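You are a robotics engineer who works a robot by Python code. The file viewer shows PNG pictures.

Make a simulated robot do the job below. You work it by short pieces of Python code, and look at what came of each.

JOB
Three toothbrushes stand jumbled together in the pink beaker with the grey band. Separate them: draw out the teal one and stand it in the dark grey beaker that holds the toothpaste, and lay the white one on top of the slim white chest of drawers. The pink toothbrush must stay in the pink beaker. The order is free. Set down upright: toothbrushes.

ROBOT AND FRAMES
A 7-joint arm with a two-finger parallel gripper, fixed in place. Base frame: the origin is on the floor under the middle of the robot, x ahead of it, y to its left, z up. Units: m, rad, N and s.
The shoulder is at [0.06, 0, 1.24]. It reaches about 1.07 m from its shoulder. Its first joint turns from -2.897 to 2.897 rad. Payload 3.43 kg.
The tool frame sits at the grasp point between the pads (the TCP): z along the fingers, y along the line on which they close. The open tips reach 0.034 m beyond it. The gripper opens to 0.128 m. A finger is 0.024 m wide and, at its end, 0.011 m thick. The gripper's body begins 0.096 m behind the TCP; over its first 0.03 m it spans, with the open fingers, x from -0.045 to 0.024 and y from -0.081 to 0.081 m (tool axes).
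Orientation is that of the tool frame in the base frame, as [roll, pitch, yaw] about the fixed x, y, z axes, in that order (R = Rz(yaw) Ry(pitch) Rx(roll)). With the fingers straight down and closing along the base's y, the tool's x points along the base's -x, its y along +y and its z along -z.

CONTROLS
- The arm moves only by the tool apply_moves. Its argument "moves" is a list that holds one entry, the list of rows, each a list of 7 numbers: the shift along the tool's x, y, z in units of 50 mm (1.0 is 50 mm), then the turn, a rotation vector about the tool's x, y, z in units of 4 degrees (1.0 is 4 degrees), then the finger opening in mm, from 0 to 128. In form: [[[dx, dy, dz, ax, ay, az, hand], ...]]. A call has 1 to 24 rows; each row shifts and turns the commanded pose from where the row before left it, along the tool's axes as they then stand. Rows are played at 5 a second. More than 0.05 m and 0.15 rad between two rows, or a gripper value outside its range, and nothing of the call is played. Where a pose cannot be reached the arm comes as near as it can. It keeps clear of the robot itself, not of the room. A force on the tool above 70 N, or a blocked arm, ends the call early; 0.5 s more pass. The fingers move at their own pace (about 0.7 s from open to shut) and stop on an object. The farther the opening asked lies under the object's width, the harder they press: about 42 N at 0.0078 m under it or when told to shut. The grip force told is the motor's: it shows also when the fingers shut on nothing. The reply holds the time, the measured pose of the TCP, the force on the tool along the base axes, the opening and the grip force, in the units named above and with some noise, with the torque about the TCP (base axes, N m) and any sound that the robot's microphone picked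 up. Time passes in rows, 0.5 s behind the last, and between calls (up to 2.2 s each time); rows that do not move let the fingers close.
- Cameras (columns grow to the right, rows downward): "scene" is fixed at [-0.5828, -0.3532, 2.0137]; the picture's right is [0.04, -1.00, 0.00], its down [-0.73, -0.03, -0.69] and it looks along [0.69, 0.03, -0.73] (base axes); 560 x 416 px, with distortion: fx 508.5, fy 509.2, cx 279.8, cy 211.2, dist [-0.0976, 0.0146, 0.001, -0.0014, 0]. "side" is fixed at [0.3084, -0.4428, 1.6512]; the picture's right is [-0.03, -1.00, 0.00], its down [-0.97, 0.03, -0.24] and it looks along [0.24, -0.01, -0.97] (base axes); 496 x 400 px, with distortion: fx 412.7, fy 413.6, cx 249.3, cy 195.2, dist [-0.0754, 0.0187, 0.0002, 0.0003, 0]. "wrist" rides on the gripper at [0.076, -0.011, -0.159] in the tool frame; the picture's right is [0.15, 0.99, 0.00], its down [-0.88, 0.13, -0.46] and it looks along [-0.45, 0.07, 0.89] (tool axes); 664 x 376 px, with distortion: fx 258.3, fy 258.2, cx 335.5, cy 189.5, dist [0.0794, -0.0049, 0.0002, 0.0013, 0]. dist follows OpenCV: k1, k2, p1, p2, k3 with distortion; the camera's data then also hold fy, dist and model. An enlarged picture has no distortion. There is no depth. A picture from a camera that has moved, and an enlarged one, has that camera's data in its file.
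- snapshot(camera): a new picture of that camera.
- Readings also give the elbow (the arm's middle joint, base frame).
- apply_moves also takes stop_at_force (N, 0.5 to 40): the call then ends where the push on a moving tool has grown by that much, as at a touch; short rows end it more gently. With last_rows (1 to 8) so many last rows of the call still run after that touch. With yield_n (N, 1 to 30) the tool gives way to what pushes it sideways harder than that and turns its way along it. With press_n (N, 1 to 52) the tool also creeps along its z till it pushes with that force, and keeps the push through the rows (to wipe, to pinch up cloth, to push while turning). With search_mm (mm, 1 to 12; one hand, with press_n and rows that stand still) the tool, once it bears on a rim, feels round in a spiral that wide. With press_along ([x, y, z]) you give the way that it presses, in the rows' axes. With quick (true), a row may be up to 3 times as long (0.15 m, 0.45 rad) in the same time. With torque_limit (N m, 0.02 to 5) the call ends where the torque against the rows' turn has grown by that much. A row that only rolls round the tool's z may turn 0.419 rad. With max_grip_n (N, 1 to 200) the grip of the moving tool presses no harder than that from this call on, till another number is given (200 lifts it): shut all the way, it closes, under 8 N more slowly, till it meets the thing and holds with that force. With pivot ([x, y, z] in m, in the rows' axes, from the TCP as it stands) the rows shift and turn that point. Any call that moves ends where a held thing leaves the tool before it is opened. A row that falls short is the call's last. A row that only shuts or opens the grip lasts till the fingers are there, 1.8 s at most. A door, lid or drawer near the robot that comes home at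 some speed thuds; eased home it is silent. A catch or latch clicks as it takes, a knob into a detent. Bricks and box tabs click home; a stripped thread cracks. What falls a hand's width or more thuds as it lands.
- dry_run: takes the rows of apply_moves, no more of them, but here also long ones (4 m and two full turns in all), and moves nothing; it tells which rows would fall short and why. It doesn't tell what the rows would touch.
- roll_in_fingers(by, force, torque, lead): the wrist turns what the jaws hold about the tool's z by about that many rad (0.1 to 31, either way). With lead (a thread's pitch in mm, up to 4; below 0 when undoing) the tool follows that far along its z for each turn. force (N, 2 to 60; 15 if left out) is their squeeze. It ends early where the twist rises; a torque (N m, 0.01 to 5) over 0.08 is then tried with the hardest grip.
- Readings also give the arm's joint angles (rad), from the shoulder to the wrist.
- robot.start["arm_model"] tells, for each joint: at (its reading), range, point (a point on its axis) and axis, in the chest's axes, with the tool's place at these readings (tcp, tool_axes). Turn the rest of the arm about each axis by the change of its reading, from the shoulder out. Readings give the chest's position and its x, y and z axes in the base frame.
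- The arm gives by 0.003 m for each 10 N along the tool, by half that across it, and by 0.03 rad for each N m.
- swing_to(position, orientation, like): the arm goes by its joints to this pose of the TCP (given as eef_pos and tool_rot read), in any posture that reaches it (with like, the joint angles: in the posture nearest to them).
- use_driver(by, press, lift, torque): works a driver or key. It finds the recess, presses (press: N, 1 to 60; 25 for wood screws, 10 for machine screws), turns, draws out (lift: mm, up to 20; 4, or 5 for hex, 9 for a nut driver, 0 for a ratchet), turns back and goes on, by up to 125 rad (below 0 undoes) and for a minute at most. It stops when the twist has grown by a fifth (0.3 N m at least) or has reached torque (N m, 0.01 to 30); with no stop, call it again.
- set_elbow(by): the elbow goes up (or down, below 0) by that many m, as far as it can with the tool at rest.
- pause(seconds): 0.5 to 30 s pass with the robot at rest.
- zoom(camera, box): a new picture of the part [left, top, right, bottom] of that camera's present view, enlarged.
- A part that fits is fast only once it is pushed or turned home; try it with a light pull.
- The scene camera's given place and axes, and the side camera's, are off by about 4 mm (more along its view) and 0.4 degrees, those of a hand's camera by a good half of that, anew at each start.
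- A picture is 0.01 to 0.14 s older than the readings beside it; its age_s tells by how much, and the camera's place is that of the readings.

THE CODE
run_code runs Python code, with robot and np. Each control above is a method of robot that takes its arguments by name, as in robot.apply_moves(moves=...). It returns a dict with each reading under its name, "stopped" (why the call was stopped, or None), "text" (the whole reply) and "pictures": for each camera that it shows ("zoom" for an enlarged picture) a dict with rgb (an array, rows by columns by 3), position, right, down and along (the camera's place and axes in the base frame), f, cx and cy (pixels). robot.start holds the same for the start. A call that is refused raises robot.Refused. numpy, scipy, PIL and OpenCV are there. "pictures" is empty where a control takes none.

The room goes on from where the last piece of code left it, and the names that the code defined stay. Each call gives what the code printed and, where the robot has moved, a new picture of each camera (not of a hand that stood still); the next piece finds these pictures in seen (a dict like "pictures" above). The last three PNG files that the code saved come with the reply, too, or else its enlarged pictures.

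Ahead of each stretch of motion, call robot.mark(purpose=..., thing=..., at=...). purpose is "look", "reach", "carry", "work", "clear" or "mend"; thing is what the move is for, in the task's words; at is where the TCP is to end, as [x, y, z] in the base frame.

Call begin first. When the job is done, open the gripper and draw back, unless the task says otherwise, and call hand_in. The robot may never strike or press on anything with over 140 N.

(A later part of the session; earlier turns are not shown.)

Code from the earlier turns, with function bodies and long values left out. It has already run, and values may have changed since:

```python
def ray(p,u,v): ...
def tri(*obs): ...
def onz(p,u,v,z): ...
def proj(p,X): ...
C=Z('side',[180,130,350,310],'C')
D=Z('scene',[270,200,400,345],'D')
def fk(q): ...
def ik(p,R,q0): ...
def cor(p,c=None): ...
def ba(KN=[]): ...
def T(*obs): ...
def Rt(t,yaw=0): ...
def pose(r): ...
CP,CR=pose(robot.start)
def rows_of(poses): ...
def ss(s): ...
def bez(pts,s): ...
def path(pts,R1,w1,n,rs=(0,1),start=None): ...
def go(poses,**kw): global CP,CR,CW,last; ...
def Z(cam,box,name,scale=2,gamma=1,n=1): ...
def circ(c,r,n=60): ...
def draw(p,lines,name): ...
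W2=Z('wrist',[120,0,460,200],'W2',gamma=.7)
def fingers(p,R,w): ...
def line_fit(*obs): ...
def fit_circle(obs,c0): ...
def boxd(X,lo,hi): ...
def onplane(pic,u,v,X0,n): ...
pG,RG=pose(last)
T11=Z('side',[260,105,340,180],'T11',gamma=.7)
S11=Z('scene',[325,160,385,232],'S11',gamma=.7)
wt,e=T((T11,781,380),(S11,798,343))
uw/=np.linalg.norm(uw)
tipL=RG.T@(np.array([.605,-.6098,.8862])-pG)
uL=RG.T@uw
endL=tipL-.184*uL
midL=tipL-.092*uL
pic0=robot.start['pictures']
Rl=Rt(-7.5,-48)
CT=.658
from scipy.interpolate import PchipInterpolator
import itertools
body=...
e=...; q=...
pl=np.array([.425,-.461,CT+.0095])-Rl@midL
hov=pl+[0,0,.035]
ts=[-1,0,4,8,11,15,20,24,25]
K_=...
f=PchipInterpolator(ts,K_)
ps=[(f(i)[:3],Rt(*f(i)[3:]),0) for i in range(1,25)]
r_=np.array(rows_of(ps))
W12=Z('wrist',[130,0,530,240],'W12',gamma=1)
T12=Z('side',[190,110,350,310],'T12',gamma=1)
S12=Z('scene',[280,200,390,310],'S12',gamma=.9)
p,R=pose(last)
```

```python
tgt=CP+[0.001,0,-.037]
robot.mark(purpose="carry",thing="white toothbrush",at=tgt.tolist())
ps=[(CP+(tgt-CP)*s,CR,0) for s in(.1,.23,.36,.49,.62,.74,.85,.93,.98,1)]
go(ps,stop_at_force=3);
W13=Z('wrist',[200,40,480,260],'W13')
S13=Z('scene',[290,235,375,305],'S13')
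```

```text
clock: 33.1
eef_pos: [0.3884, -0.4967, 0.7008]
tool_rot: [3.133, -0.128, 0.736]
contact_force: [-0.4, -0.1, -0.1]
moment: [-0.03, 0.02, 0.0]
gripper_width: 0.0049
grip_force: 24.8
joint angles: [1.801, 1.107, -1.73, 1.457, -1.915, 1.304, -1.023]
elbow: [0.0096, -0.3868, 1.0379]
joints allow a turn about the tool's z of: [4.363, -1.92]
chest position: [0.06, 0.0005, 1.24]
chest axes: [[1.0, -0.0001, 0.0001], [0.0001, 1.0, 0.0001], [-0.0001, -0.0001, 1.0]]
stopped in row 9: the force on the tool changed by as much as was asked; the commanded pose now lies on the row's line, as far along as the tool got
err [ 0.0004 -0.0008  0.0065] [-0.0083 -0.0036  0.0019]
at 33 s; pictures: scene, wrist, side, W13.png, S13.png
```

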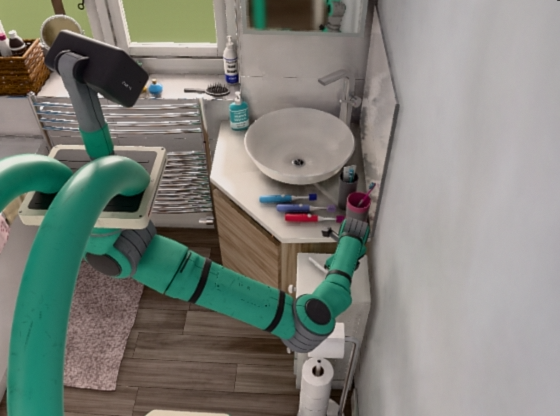

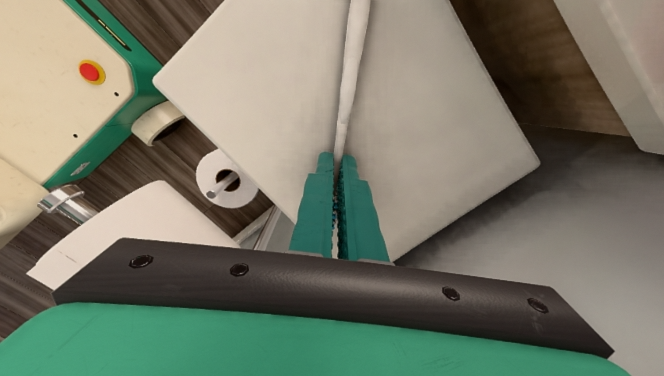

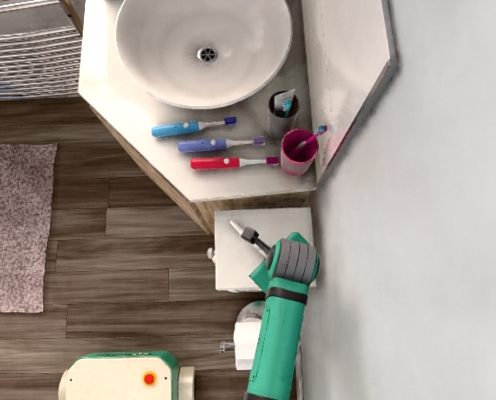

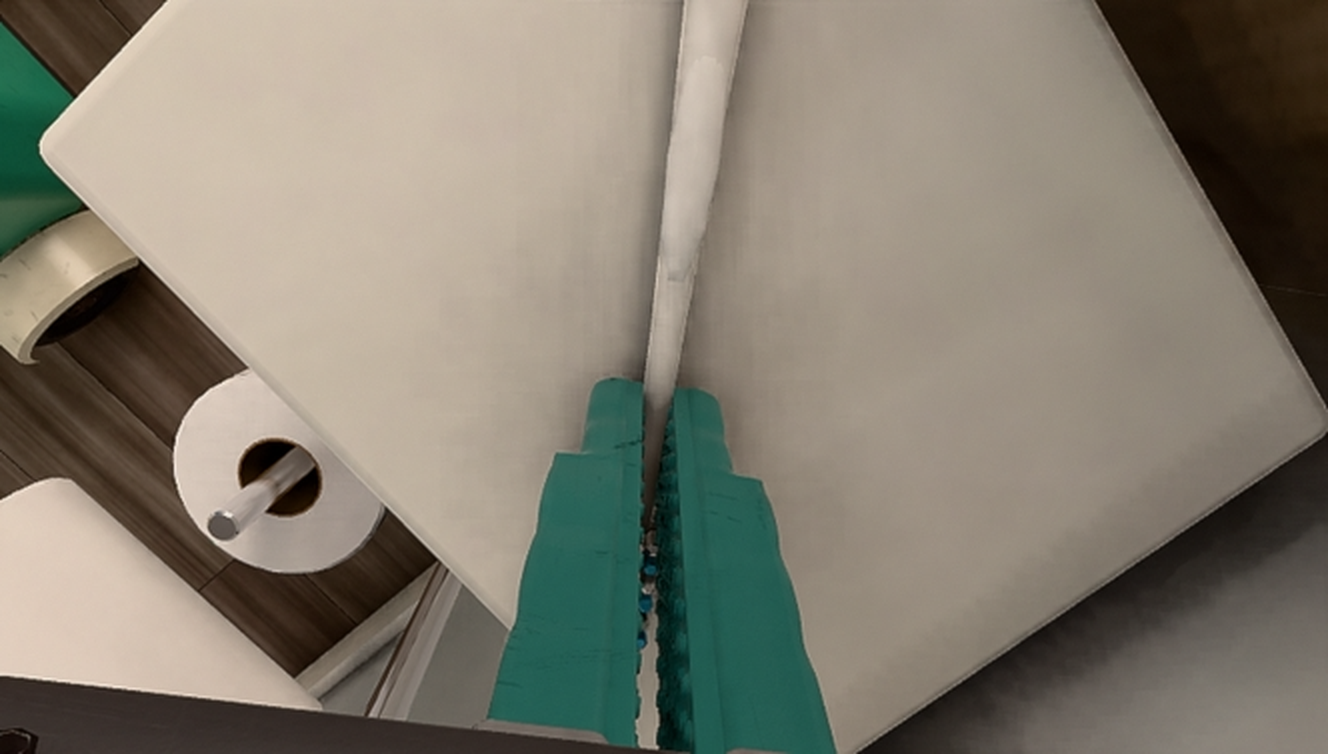

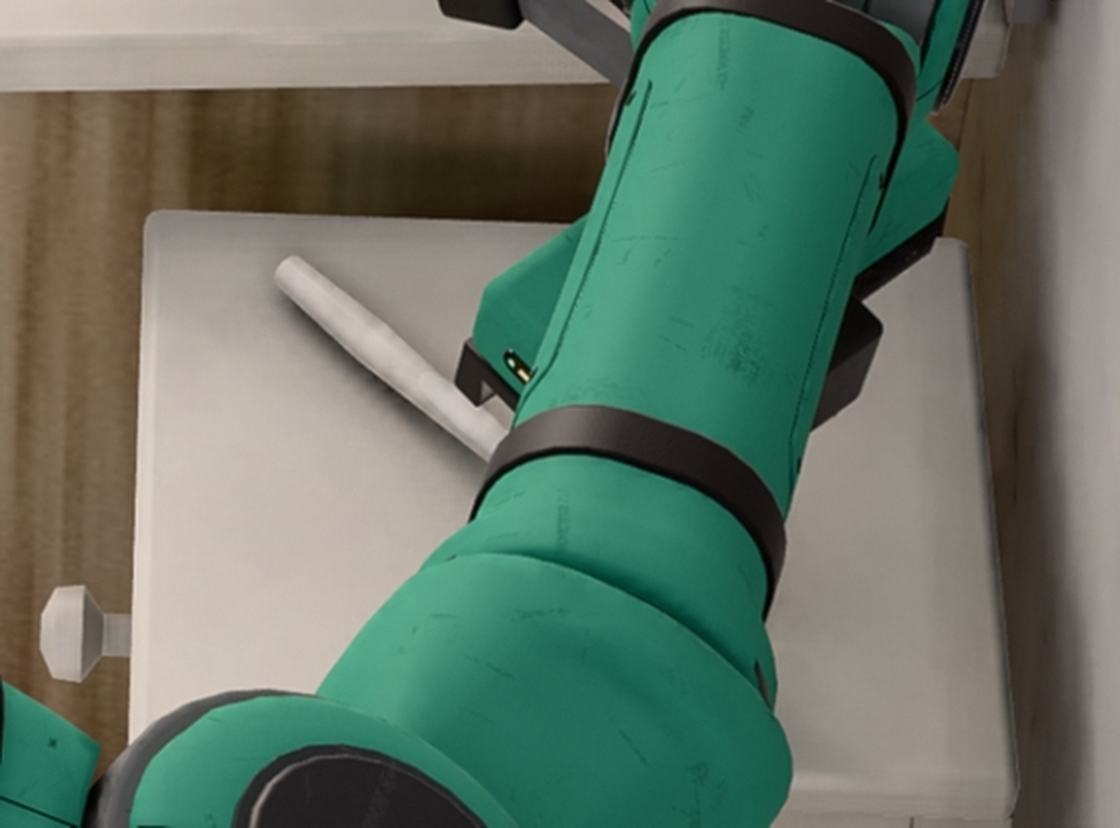

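```python
tgt=CP+[0,0,-.006]
robot.mark(purpose="carry",thing="white toothbrush",at=tgt.tolist())
ps=[(CP+(tgt-CP)*s,CR,0) for s in(.25,.5,.7,.87,1)]
go(ps,stop_at_force=3);
W14=Z('wrist',[200,40,480,260],'W14')
S14=Z('scene',[290,235,375,305],'S14')
```

```text
clock: 34.5
eef_pos: [0.3888, -0.498, 0.6969]
tool_rot: [3.137, -0.139, 0.736]
contact_force: [0.4, -0.6, 0.6]
moment: [-0.02, 0.02, 0.02]
gripper_width: 0.0048
grip_force: 24.7
joint angles: [1.803, 1.103, -1.73, 1.449, -1.909, 1.297, -1.033]
elbow: [0.0125, -0.3847, 1.0391]
joints allow a turn about the tool's z of: [4.363, -1.92]
chest position: [0.06, 0.0005, 1.24]
chest axes: [[1.0, -0.0001, 0.0001], [0.0001, 1.0, 0.0001], [-0.0001, -0.0001, 1.0]]
stopped in row 4: the force on the tool changed by as much as was asked; the commanded pose now lies on the row's line, as far along as the tool got
err [ 0.0004 -0.0013  0.0021] [ 0.0103 -0.0055  0.0005]
at 35 s; pictures: scene, wrist, side, W14.png, S14.png
```

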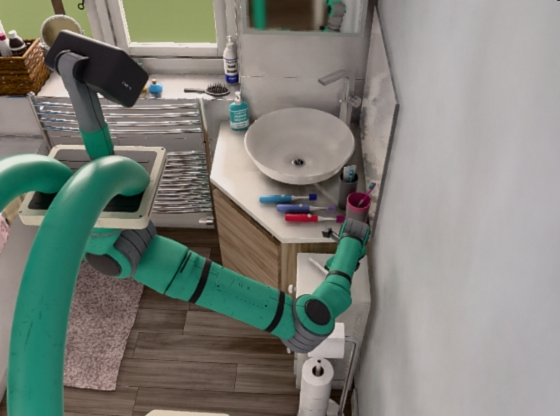

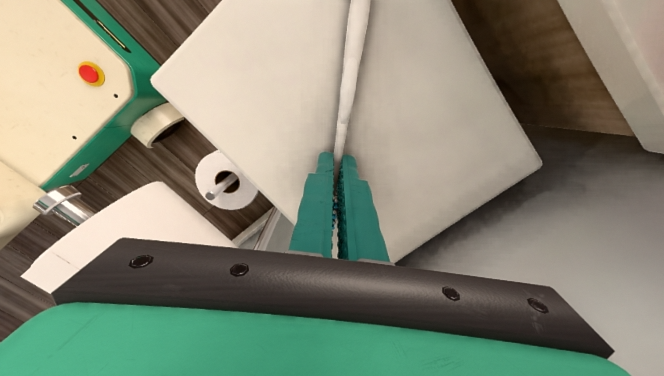

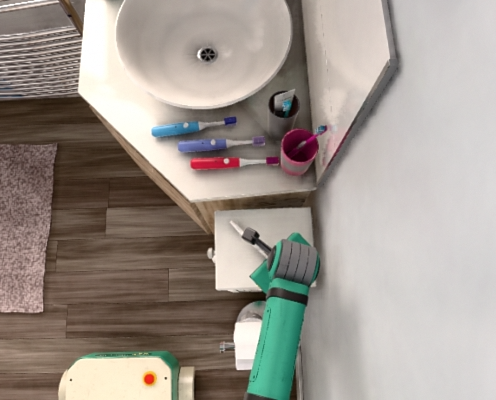

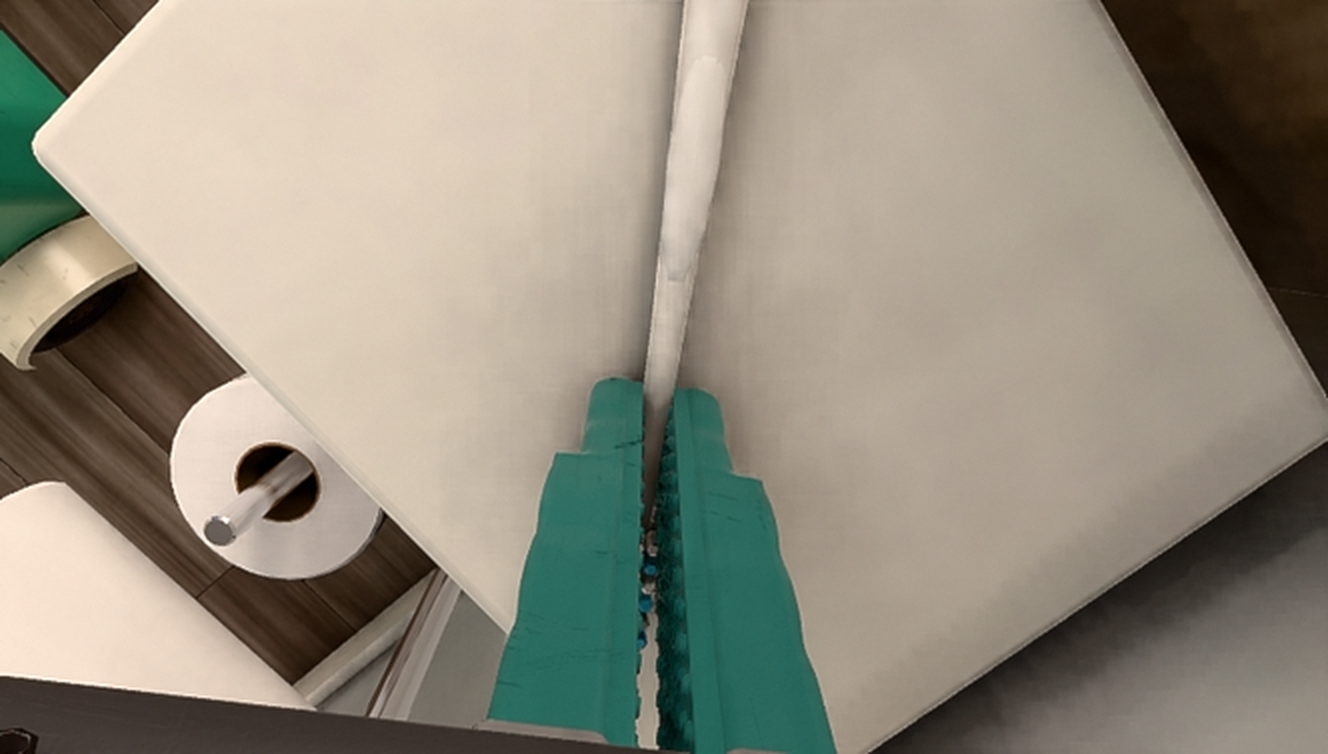

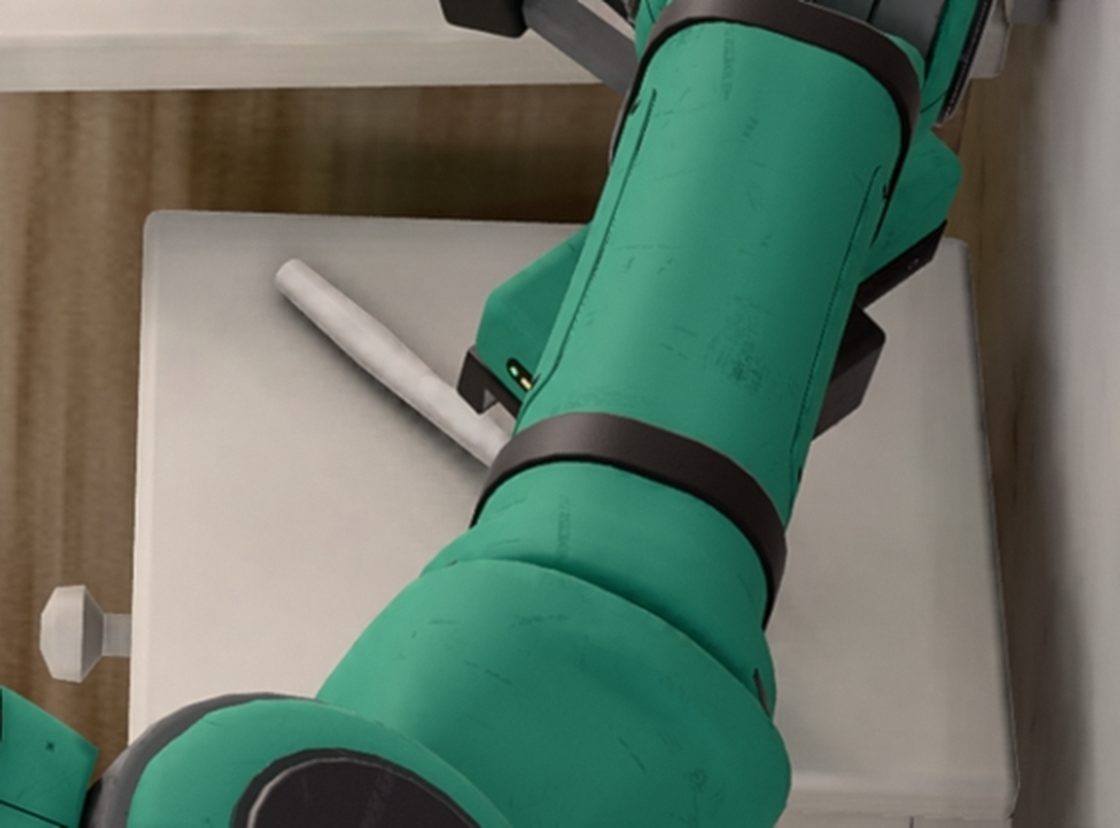

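```python
tgt=np.array([.42,-.40,.88])
robot.mark(purpose="clear",thing="white toothbrush",at=tgt.tolist())
ps=[(CP,CR,18)]+path([CP+[0,0,.07],CP+[.005,.02,.14],tgt],Rt(3,-48),70,11,rs=(.25,1),start=(CP,CR,18))
go(ps);
W15=Z('wrist',[170,40,510,260],'W15')
T15=Z('side',[200,70,350,300],'T15')
S15=Z('scene',[290,155,385,305],'S15')
```

```text
clock: 37.5
eef_pos: [0.4202, -0.3985, 0.8777]
tool_rot: [3.139, 0.058, 0.734]
contact_force: [0.4, -0.3, 0.7]
moment: [-0.02, 0.0, -0.02]
gripper_width: 0.0692
grip_force: 0.0
joint angles: [1.702, 1.34, -1.646, 1.888, -1.845, 1.623, -0.539]
elbow: [0.0459, -0.4206, 1.1372]
joints allow a turn about the tool's z of: [3.665, -2.443]
chest position: [0.0601, 0.0005, 1.2399]
chest axes: [[1.0, -0.0002, 0.0001], [0.0002, 1.0, 0.0001], [-0.0001, -0.0001, 1.0]]
err [ 0.0002  0.0015 -0.0023] [-0.0057  0.0025  0.0011]
at 38 s; pictures: scene, wrist, side, W15.png, T15.png, S15.png
```

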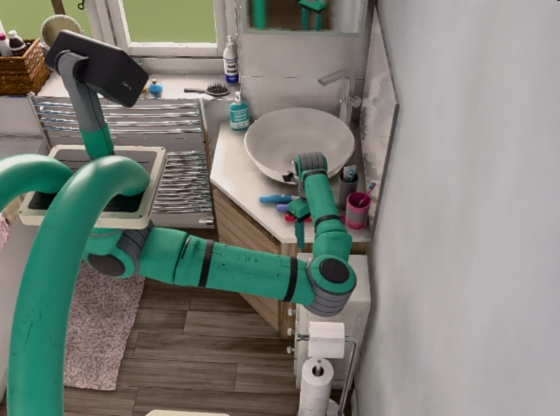

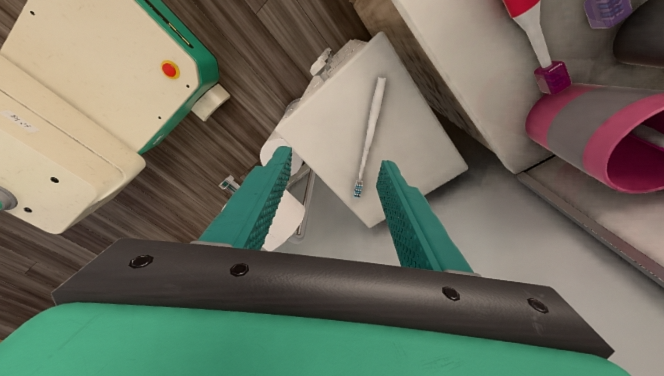

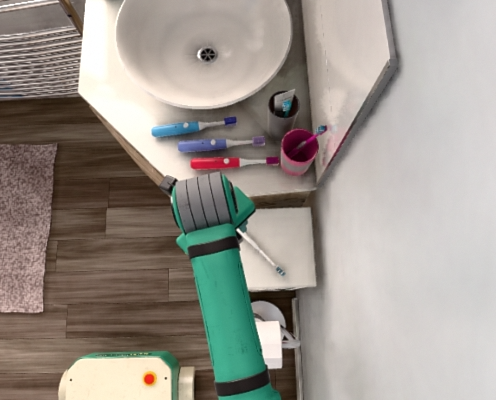

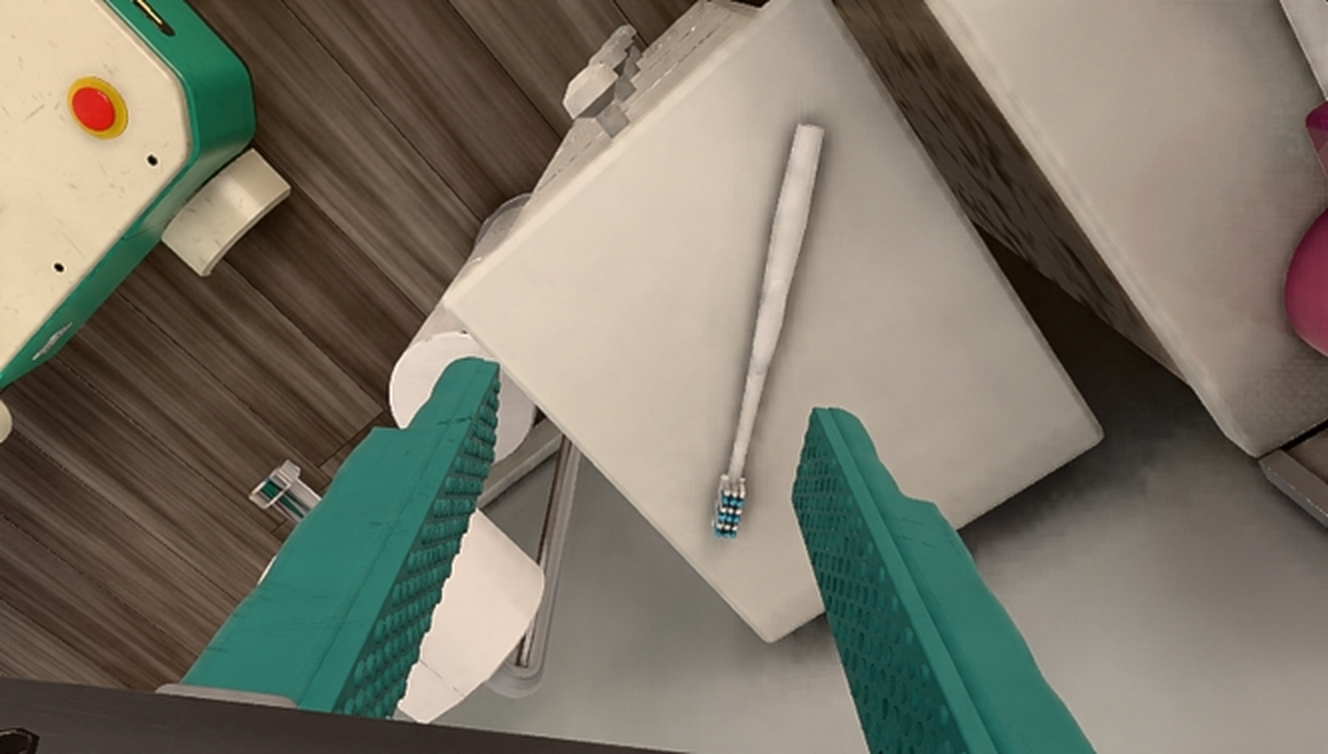

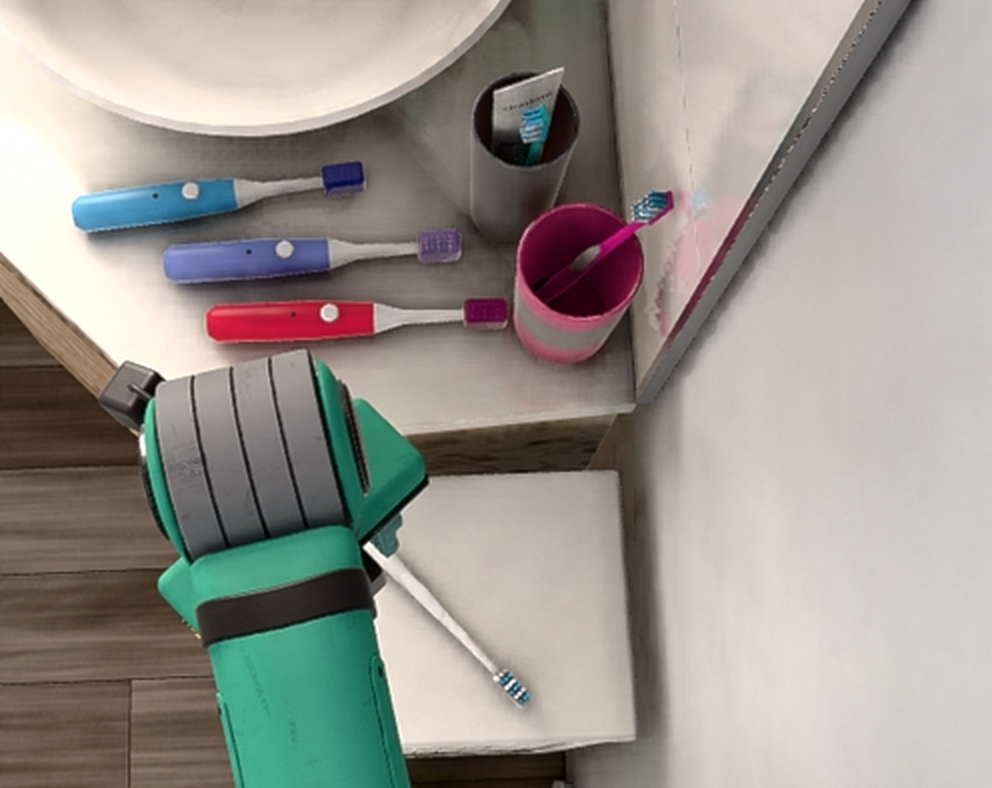

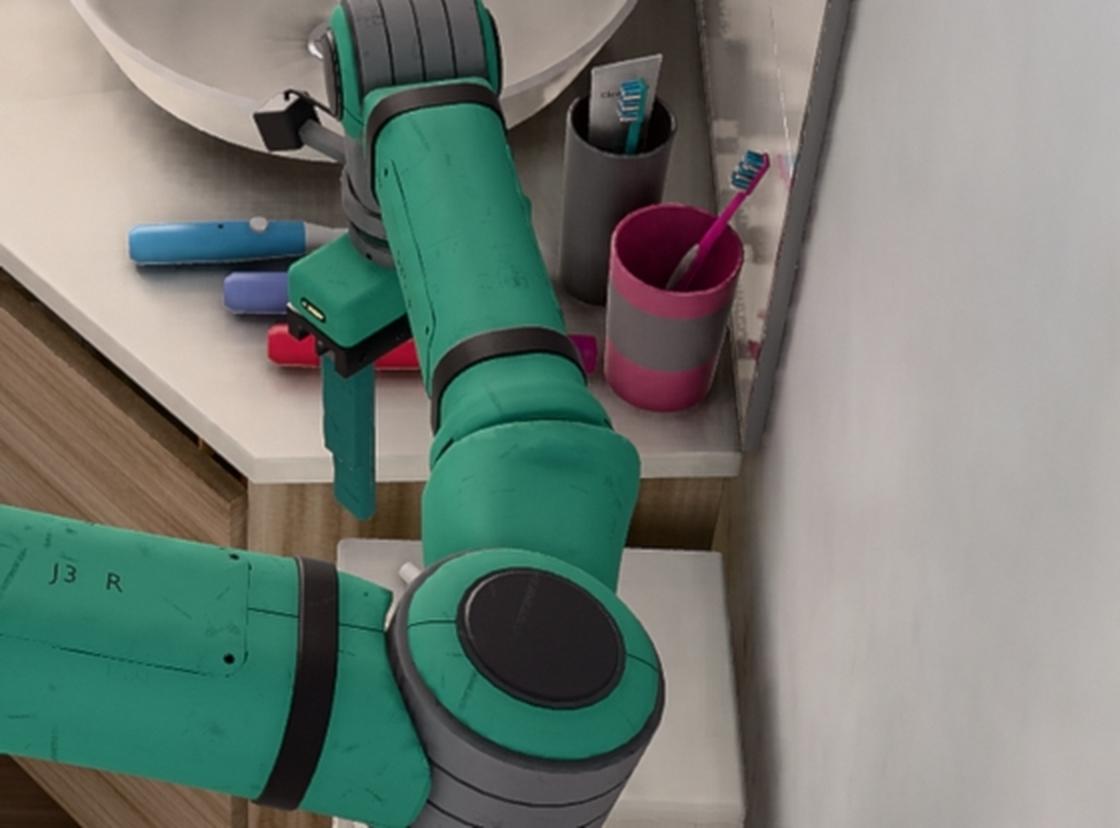

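Request:
hand_in()

```text
Handed in.
```

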